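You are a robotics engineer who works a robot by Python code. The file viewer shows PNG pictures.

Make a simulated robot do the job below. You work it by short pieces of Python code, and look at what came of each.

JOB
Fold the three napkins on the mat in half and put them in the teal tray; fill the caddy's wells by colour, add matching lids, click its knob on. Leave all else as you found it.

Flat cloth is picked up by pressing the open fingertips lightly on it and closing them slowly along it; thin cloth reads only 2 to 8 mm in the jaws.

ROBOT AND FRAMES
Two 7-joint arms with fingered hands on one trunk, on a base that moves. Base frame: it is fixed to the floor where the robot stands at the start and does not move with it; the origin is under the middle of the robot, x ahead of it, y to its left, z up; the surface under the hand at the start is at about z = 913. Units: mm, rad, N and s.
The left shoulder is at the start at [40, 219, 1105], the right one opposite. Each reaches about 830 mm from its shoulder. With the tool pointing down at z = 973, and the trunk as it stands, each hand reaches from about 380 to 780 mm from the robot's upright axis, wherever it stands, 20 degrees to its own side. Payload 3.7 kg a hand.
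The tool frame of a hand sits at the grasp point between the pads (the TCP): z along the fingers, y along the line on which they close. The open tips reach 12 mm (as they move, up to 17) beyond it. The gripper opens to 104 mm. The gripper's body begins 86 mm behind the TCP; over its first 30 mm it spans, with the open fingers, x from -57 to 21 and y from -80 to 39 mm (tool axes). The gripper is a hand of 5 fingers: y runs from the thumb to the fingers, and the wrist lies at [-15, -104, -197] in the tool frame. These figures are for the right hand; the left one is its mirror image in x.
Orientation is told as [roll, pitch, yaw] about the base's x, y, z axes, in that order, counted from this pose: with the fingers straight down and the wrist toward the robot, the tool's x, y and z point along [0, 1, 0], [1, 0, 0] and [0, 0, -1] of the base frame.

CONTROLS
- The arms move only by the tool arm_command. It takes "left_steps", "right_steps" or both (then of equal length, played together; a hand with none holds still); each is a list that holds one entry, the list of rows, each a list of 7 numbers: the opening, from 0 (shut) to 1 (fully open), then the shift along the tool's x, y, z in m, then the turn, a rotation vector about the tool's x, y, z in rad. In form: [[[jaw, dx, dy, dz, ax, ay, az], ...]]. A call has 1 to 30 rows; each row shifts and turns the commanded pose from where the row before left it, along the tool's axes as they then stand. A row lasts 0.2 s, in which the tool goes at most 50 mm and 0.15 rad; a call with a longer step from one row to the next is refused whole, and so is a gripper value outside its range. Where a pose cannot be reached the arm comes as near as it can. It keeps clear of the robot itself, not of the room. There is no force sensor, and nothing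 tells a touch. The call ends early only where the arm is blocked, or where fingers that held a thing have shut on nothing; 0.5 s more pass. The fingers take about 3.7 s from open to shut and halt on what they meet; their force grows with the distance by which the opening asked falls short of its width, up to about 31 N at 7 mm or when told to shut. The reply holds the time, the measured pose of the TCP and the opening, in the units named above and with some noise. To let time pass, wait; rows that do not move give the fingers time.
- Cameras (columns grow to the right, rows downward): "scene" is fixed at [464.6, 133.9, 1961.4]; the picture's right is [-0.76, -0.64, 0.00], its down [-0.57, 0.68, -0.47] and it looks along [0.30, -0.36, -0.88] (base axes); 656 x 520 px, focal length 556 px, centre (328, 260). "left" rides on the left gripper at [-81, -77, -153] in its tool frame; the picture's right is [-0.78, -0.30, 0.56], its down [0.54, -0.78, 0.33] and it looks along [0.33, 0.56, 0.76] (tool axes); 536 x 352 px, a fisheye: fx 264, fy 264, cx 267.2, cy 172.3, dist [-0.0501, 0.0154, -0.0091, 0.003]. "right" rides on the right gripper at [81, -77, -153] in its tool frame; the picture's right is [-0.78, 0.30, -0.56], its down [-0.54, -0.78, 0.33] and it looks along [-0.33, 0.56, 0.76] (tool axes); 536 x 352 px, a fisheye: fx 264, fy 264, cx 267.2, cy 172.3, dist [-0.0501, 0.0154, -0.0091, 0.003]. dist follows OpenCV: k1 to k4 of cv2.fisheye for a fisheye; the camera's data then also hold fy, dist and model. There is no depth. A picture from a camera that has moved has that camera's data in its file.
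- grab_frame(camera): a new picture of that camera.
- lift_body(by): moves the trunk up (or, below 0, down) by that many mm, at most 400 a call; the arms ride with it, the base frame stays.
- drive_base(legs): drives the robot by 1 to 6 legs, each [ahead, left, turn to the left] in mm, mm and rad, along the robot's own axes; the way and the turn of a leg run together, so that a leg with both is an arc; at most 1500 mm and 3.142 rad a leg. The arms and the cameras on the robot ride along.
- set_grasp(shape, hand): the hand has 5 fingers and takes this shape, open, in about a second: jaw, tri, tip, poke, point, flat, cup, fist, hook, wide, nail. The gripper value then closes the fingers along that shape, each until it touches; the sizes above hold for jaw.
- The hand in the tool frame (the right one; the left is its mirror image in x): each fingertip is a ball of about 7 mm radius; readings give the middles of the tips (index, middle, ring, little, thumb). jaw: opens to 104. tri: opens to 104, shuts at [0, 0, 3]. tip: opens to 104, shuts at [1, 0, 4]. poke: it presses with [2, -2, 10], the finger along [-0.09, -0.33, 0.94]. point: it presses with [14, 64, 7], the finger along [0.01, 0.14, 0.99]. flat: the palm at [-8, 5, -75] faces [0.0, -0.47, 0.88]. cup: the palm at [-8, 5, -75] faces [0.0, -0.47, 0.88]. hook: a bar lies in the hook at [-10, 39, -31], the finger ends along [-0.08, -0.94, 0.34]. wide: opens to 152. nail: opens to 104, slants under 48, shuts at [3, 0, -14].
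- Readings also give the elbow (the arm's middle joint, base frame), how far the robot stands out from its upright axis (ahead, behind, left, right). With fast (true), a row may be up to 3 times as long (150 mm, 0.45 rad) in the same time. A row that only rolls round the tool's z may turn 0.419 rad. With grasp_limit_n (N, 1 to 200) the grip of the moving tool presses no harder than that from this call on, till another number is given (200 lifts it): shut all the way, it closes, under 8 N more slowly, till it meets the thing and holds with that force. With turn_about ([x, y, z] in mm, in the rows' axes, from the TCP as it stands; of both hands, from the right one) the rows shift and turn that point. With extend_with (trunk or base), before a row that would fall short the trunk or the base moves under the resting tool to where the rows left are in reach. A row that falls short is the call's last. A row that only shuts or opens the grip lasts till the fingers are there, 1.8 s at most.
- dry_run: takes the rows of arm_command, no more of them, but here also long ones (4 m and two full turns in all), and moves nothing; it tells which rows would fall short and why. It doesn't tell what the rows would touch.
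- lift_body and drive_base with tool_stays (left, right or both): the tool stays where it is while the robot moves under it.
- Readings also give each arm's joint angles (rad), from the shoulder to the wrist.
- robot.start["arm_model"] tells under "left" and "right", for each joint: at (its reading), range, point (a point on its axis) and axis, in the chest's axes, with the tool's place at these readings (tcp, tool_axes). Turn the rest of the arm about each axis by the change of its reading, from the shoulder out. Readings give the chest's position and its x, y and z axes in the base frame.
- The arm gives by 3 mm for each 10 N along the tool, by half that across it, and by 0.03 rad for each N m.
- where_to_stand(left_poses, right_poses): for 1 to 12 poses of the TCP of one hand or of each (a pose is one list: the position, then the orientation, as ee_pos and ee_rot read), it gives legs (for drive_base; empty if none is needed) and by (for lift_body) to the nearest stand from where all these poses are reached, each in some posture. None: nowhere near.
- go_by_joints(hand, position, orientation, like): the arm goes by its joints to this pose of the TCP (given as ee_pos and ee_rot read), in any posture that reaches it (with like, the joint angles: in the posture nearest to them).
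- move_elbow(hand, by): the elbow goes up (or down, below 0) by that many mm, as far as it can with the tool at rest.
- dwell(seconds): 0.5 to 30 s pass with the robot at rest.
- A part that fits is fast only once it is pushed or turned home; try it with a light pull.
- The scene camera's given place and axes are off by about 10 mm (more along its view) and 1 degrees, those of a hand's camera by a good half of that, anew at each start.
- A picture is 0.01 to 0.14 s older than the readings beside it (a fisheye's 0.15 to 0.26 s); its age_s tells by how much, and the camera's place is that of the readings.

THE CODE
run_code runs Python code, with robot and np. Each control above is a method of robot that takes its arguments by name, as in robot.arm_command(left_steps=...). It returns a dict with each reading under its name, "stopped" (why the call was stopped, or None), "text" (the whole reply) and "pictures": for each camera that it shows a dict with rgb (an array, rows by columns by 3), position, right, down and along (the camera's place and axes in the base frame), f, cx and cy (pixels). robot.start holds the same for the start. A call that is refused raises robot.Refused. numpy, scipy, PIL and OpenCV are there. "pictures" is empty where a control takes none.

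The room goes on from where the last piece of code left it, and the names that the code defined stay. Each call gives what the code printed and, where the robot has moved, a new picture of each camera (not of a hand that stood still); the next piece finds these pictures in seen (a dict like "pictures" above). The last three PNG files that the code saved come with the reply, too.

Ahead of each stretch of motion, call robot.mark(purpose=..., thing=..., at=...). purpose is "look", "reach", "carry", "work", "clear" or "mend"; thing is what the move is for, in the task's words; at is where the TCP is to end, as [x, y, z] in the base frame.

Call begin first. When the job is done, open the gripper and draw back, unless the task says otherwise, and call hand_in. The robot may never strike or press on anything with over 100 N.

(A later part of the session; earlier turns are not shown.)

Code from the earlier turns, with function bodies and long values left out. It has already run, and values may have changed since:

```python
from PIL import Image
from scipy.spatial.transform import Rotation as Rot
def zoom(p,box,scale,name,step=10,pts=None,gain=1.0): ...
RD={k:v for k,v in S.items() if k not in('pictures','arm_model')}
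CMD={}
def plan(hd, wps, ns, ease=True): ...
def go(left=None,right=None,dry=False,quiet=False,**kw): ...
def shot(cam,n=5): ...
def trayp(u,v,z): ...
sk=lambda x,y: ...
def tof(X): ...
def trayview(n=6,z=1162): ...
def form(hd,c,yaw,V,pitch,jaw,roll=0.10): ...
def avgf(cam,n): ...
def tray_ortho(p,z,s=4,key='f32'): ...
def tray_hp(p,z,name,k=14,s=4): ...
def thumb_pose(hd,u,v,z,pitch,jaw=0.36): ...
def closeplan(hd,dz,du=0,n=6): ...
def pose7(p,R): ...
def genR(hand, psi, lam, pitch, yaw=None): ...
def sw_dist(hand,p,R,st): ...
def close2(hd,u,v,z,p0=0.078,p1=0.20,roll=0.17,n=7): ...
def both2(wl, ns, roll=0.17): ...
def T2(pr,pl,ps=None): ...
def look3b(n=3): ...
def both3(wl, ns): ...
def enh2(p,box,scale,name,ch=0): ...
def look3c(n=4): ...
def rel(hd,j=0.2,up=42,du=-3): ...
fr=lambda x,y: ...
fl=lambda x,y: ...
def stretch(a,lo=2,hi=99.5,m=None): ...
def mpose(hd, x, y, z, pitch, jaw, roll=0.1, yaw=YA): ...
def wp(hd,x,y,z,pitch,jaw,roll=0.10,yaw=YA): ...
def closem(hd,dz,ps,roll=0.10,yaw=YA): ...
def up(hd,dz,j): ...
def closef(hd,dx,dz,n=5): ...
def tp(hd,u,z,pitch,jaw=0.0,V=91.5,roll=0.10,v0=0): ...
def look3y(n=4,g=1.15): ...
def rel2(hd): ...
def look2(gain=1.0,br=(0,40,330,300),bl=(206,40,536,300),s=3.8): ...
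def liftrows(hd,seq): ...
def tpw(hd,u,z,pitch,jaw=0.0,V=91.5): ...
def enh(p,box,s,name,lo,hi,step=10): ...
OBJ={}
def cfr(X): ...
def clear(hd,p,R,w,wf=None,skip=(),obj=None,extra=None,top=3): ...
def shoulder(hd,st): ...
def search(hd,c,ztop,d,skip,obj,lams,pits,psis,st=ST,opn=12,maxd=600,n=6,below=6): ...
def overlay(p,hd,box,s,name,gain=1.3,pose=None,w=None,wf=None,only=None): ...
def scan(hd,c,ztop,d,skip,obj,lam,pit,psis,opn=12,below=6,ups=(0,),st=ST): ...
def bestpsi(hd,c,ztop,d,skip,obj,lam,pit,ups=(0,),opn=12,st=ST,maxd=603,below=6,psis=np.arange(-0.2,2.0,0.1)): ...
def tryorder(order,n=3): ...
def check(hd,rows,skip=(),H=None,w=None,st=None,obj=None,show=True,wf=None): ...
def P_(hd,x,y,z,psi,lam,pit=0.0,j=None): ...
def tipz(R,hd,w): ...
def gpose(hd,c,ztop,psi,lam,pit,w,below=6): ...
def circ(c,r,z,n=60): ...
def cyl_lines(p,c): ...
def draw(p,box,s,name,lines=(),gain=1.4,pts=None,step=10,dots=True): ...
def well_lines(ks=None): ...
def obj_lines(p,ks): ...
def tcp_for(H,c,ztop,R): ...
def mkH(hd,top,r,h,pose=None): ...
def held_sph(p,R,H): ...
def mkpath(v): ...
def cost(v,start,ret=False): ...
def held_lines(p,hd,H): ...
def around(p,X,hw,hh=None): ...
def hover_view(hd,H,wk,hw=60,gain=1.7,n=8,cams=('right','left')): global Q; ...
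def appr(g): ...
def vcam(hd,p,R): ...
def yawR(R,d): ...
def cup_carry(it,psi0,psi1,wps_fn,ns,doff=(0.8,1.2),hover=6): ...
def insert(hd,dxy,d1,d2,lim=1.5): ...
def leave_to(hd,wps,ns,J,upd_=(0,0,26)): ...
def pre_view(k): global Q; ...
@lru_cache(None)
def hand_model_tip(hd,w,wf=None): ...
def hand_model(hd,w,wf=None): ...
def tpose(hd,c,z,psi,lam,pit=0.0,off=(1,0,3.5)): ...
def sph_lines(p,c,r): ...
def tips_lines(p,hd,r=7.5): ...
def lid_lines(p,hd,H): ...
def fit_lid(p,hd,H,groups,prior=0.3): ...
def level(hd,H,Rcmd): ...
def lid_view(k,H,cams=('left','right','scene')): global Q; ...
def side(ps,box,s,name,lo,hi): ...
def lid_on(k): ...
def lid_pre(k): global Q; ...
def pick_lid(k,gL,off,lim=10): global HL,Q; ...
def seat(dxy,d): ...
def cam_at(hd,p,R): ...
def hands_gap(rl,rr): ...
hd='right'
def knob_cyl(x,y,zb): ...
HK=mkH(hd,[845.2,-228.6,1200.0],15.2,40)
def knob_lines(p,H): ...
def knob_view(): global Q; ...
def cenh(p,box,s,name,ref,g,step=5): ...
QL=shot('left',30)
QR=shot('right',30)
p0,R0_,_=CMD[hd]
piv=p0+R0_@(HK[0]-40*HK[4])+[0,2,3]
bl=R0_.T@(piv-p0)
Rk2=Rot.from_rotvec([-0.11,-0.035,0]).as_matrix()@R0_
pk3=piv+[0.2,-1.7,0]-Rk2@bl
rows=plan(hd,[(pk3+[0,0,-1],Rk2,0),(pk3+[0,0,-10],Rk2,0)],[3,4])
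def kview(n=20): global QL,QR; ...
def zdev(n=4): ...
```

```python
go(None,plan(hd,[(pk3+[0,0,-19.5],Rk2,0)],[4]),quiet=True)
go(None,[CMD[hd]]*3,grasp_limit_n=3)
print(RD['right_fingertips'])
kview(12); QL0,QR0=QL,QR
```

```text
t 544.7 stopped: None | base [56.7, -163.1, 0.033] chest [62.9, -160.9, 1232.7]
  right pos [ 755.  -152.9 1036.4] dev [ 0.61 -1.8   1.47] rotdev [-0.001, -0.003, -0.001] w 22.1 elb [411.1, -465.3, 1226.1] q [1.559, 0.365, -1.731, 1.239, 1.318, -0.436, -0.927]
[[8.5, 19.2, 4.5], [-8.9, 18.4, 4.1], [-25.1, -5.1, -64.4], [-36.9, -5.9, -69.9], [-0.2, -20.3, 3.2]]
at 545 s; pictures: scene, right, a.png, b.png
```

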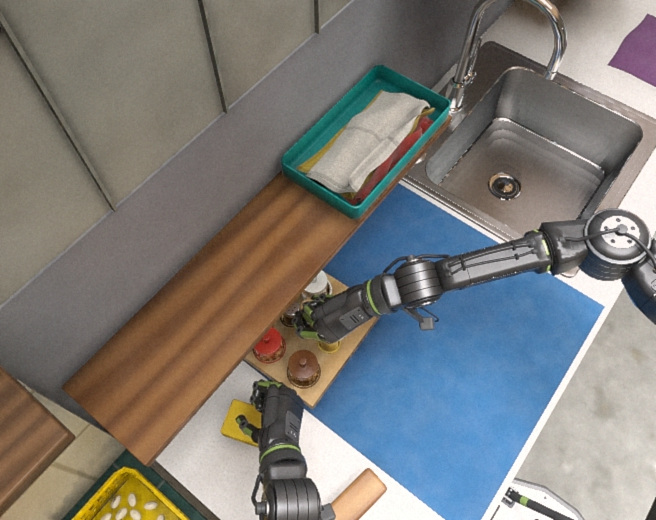

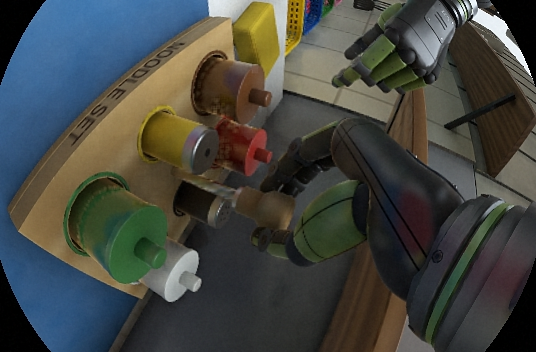

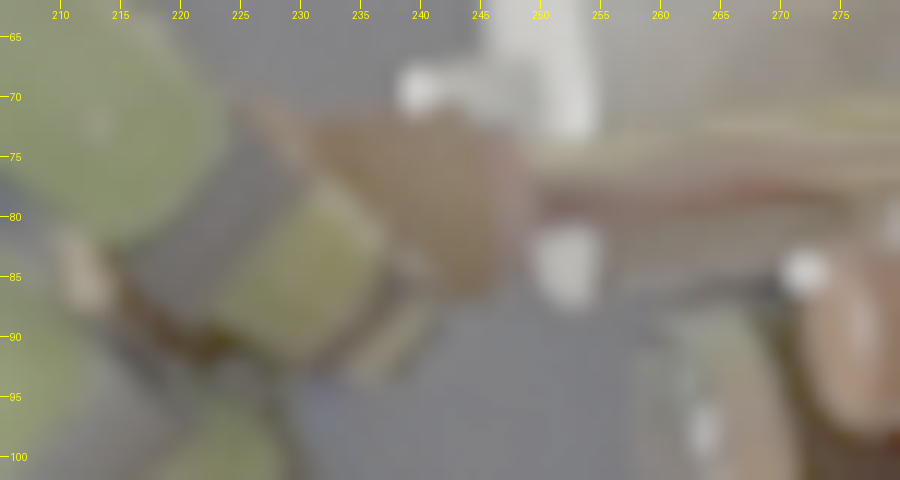

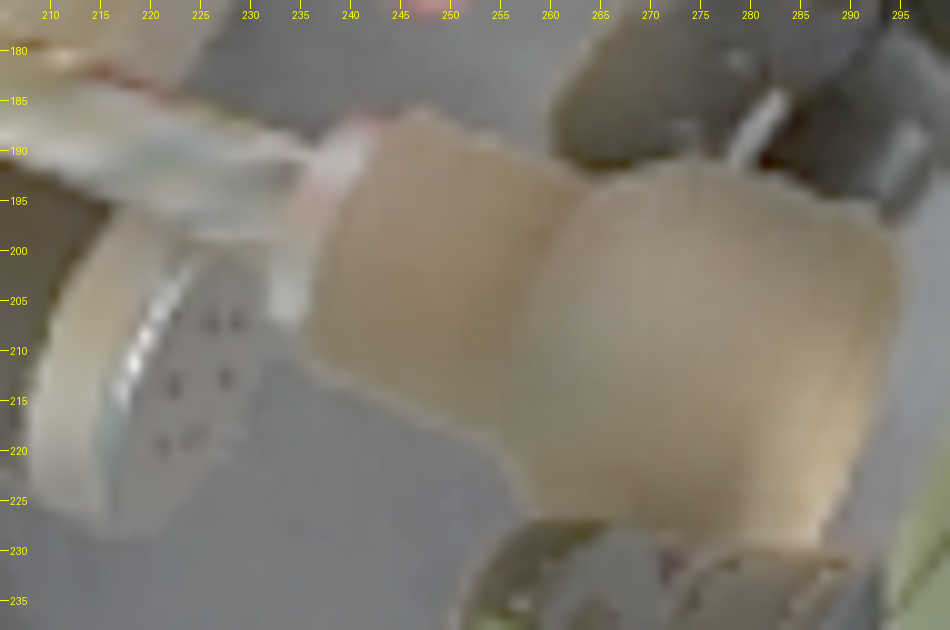

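```python
go(None,plan(hd,[(pk3+[0,0,-15],Rk2,0)],[4]))
print(RD['right_fingertips'])
kview(12)
```

```text
t 545.8 stopped: None | base [56.7, -163.1, 0.033] chest [63.6, -160.8, 1232.7]
  right pos [ 754.8 -153.3 1037.4] dev [ 0.41 -2.2  -2.03] rotdev [-0.003, 0.003, -0.002] w 23.5 elb [411.1, -466.0, 1227.0] q [1.562, 0.367, -1.73, 1.243, 1.321, -0.445, -0.927]
[[8.7, 19.3, 3.1], [-8.6, 19.3, 3.9], [-24.9, -5.9, -61.6], [-36.3, -7.2, -67.0], [0.8, -21.7, 2.8]]
at 546 s; pictures: scene, a.png, b.png
```

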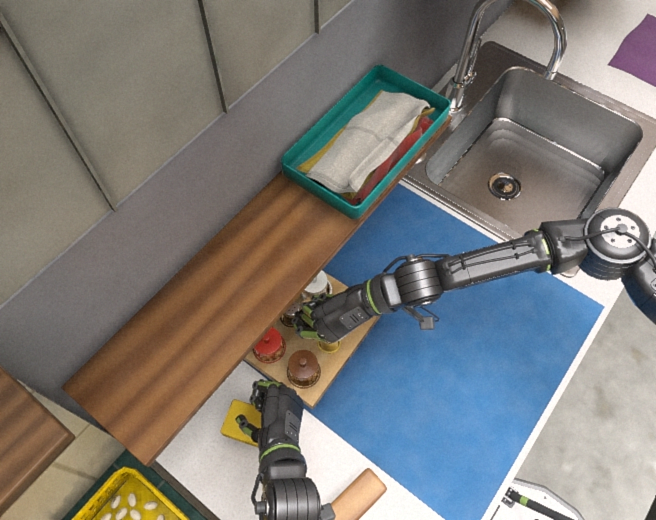

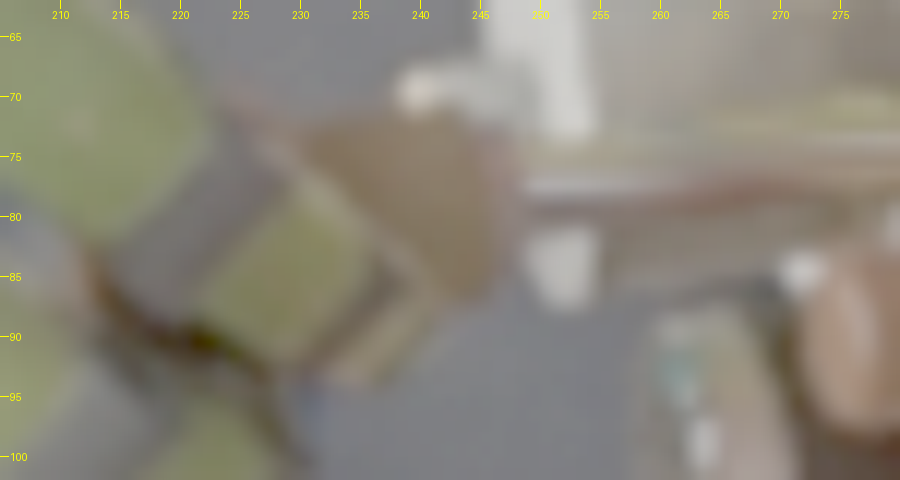

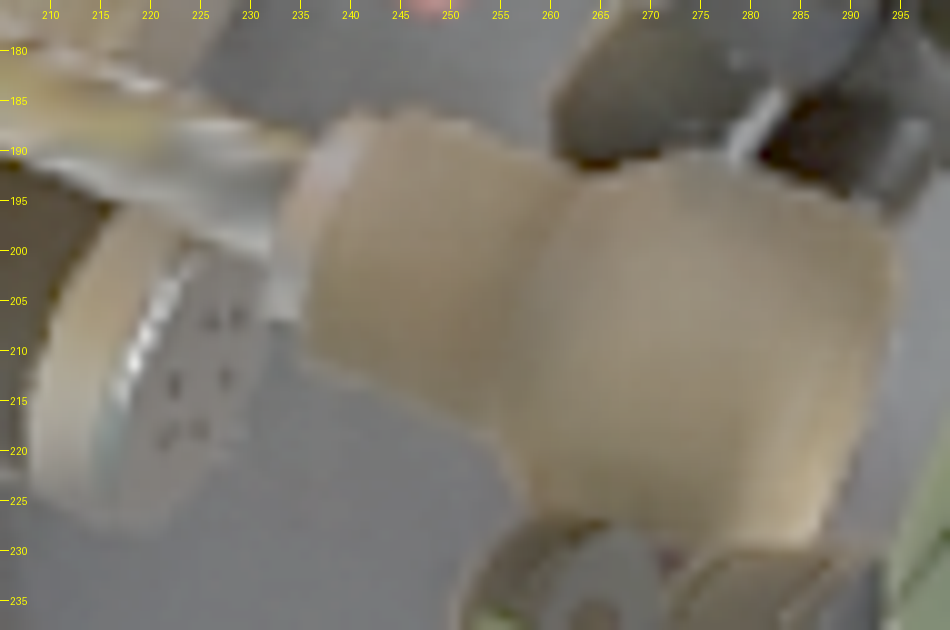

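```python
OBJ['knob']=knob_cyl(757.5,-152.5,1008)
p3,R3,_=CMD['right']; b=appr((p3,R3))
rowsR=leave_to('right',[(p3+b*14+[0,0,3],R3,0.48),(p3+b*55+[0,-4,14],R3,0.6),P_('right',625,-285,1105,1.5,0.9,0,1.0)],[2,3,8],0.44)
pl,Rl_,jl=CMD['left']
rowsL=[(pl,Rl_,jl)]+plan('left',[P_('left',625,45,1105,1.45,0.9,0,1.0)],[13])
check('left',rowsL,show=False); print(hands_gap(rowsL,rowsR))
r=go(rowsL,rowsR,dry=True)
```

```text
right min clear (6.5, 'knob', 'thumb') max reach 516
[(6.5, 'knob', 'thumb'), (8.3, 'knob', 'thumb'), (14.3, 'knob', 'thumb'), (24.8, 'knob', 'thumb'), (37.3, 'knob', 'middle'), (47.7, 'knob', 'middle'), (55.8, 'knob', 'middle'), (65.5, 'knob', 'middle'), (79.0, 'knob', 'middle'), (95.5, 'knob', 'middle'), (106.6, 'shelf', 'middle'), (110.8, 'shelf', 'middle'), (113.4, 'shelf', 'middle')]
left min clear (44.5, 'shelf', 'little') max reach 464
[82, 80, 78, 75, 73, 72, 76, 90, 109, 131, 154, 172, 184, 187]
left 14 rows, max step 10.6 0.0
right 14 rows, max step 28.0 0.031
every row is in reach
left fingertips at the last pose, as now bent (base frame): [[633.0, 15.0, 1101.0], [593.0, 43.0, 1140.0], [596.0, 47.0, 1157.0], [599.0, 48.0, 1170.0], [622.0, 75.0, 1102.0]]
right fingertips at the last pose, as now bent (base frame): [[623.0, -267.0, 1096.0], [634.0, -267.0, 1110.0], [592.0, -291.0, 1164.0], [595.0, -292.0, 1175.0], [626.0, -308.0, 1103.0]]
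at 546 s; pictures: scene
```

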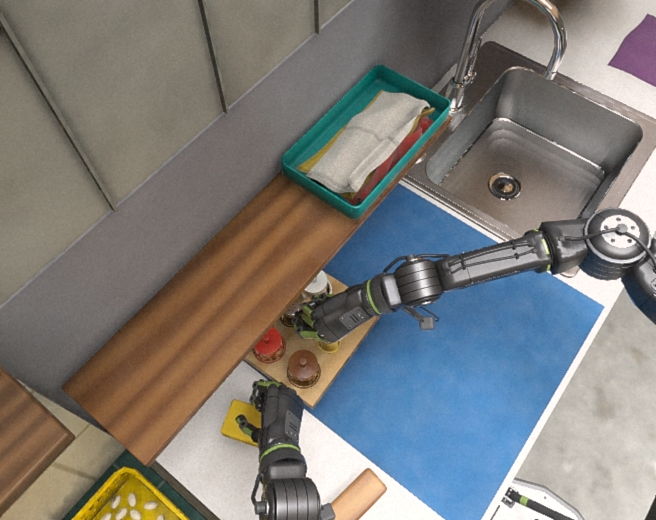

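```python
robot.mark(purpose='clear',thing="caddy's knob",at=[625,-285,1105])
go(None,rowsR[:1],quiet=True,grasp_limit_n=200)
go(rowsL[1:],rowsR[1:])
Q={c:shot(c,12) for c in('left','right','scene')}
zoom(Q['scene'],(215,50,465,420),3,'a.png',step=50,gain=1.15)
zoom(Q['right'],around(Q['right'],[754,-150,975],105),4.8,'b.png',step=20,gain=1.4)
zoom(Q['left'],around(Q['left'],[754,-150,975],105),4.8,'c.png',step=20,gain=1.7)
```

```text
t 550.9 stopped: None | base [56.7, -163.1, 0.033] chest [61.1, -162.2, 1233.1]
  left pos [ 624.6   44.  1102.8] dev [-0.4 -1.  -2.2] rotdev [-0.001, -0.008, -0.002] w 103.8 elb [253.1, 329.0, 1264.1] q [1.775, 1.054, -1.813, 1.951, 1.154, -0.475, -0.567]
  right pos [ 624.7 -286.6 1105. ] dev [-0.3 -1.6  0. ] rotdev [-0.002, -0.004, 0.0] w 104.0 elb [305.1, -627.1, 1250.0] q [1.663, 0.984, -1.662, 1.983, 1.114, -0.559, -0.55]
at 551 s; pictures: scene, right, left, a.png, b.png, c.png
```

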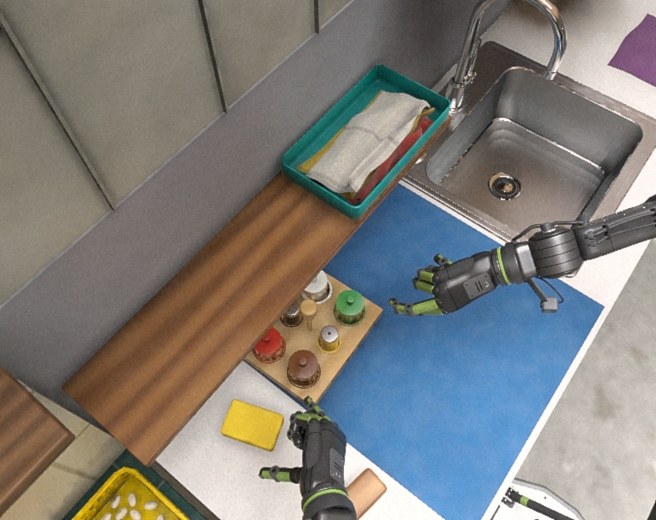

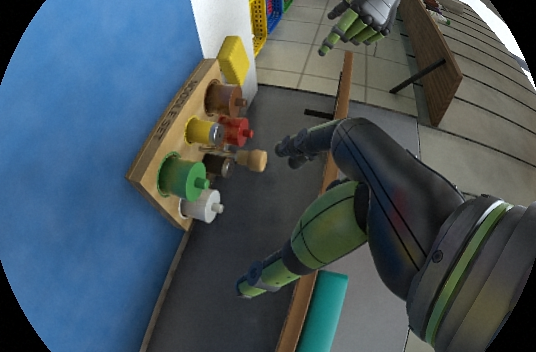

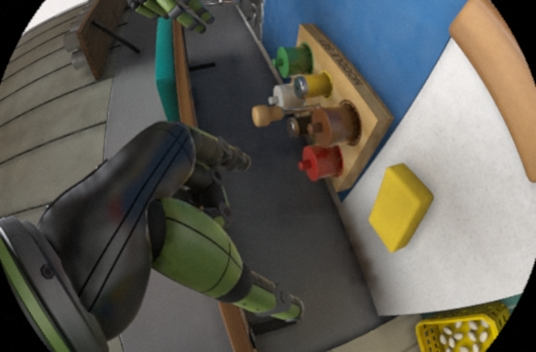

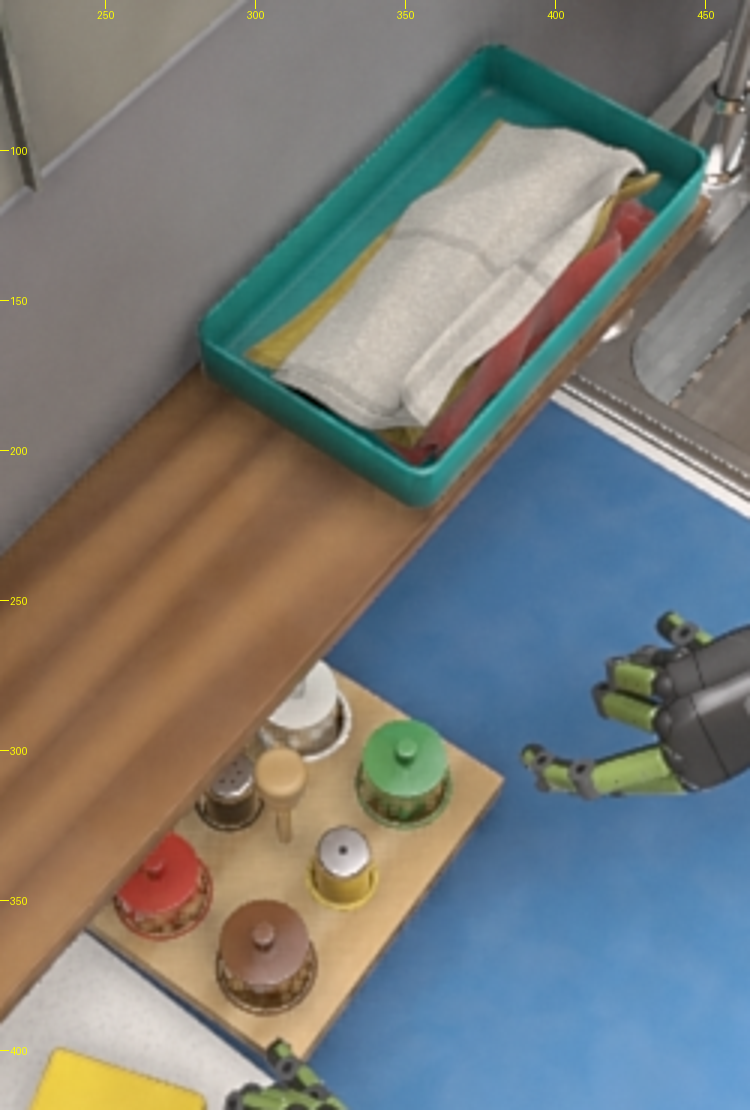

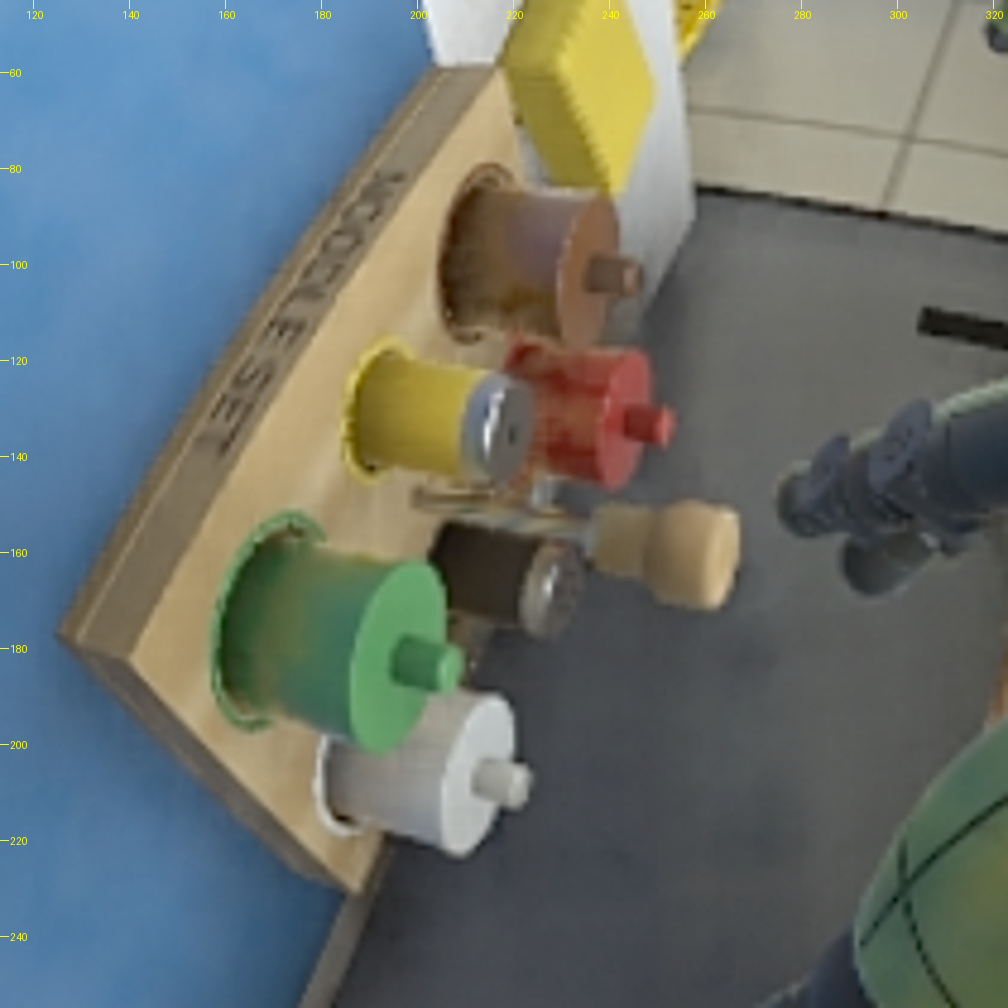

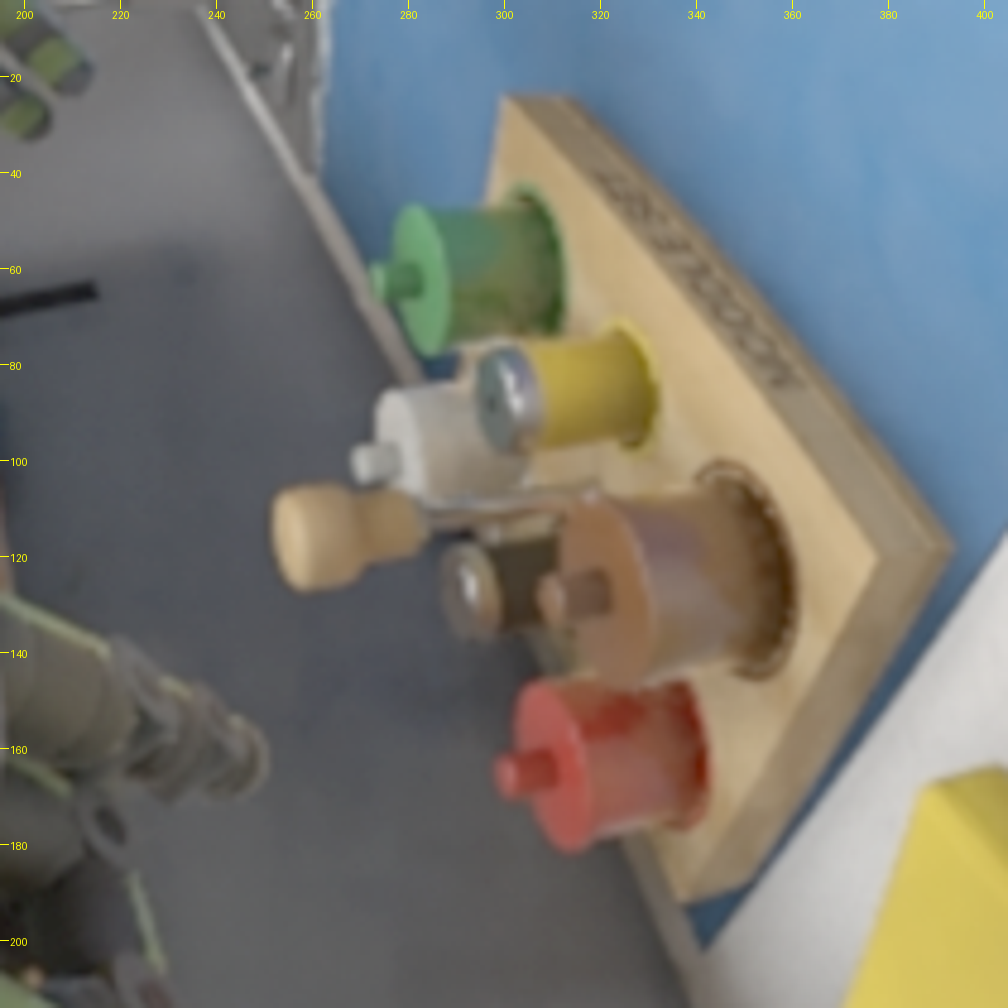

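```python
a=np.asarray(robot.start['pictures']['scene']['rgb']).astype(np.uint8); b=np.clip(np.asarray(Q['scene']['rgb']),0,255).astype(np.uint8)
Image.fromarray(np.concatenate([a,b],1)).save('a.png')
```

```text
at 551 s; pictures: a.png
```

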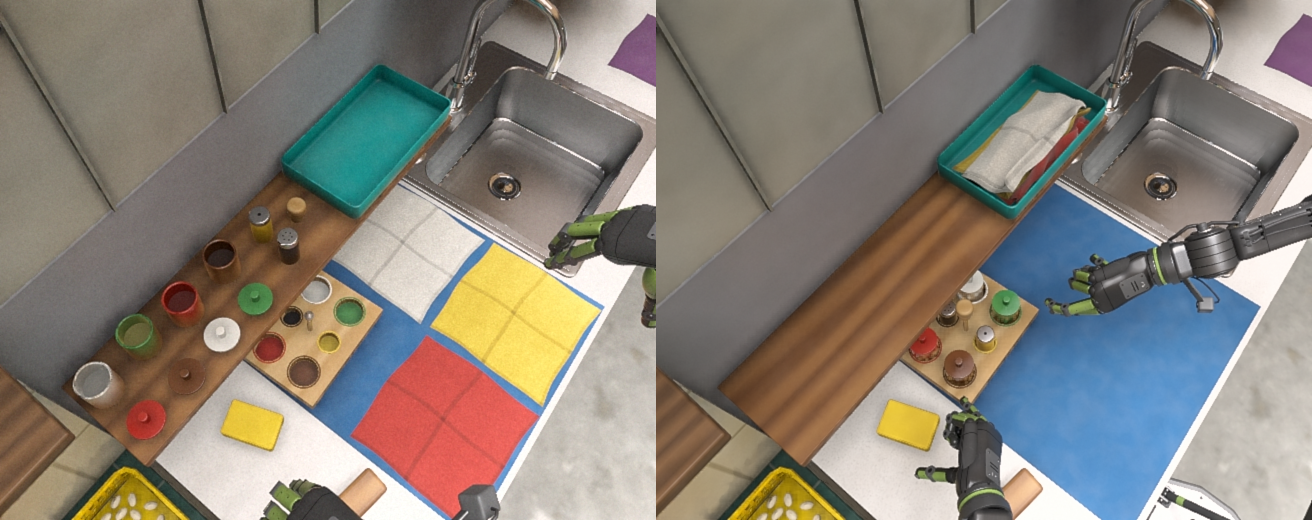

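Request:
hand_in()

```text
Handed in.
```

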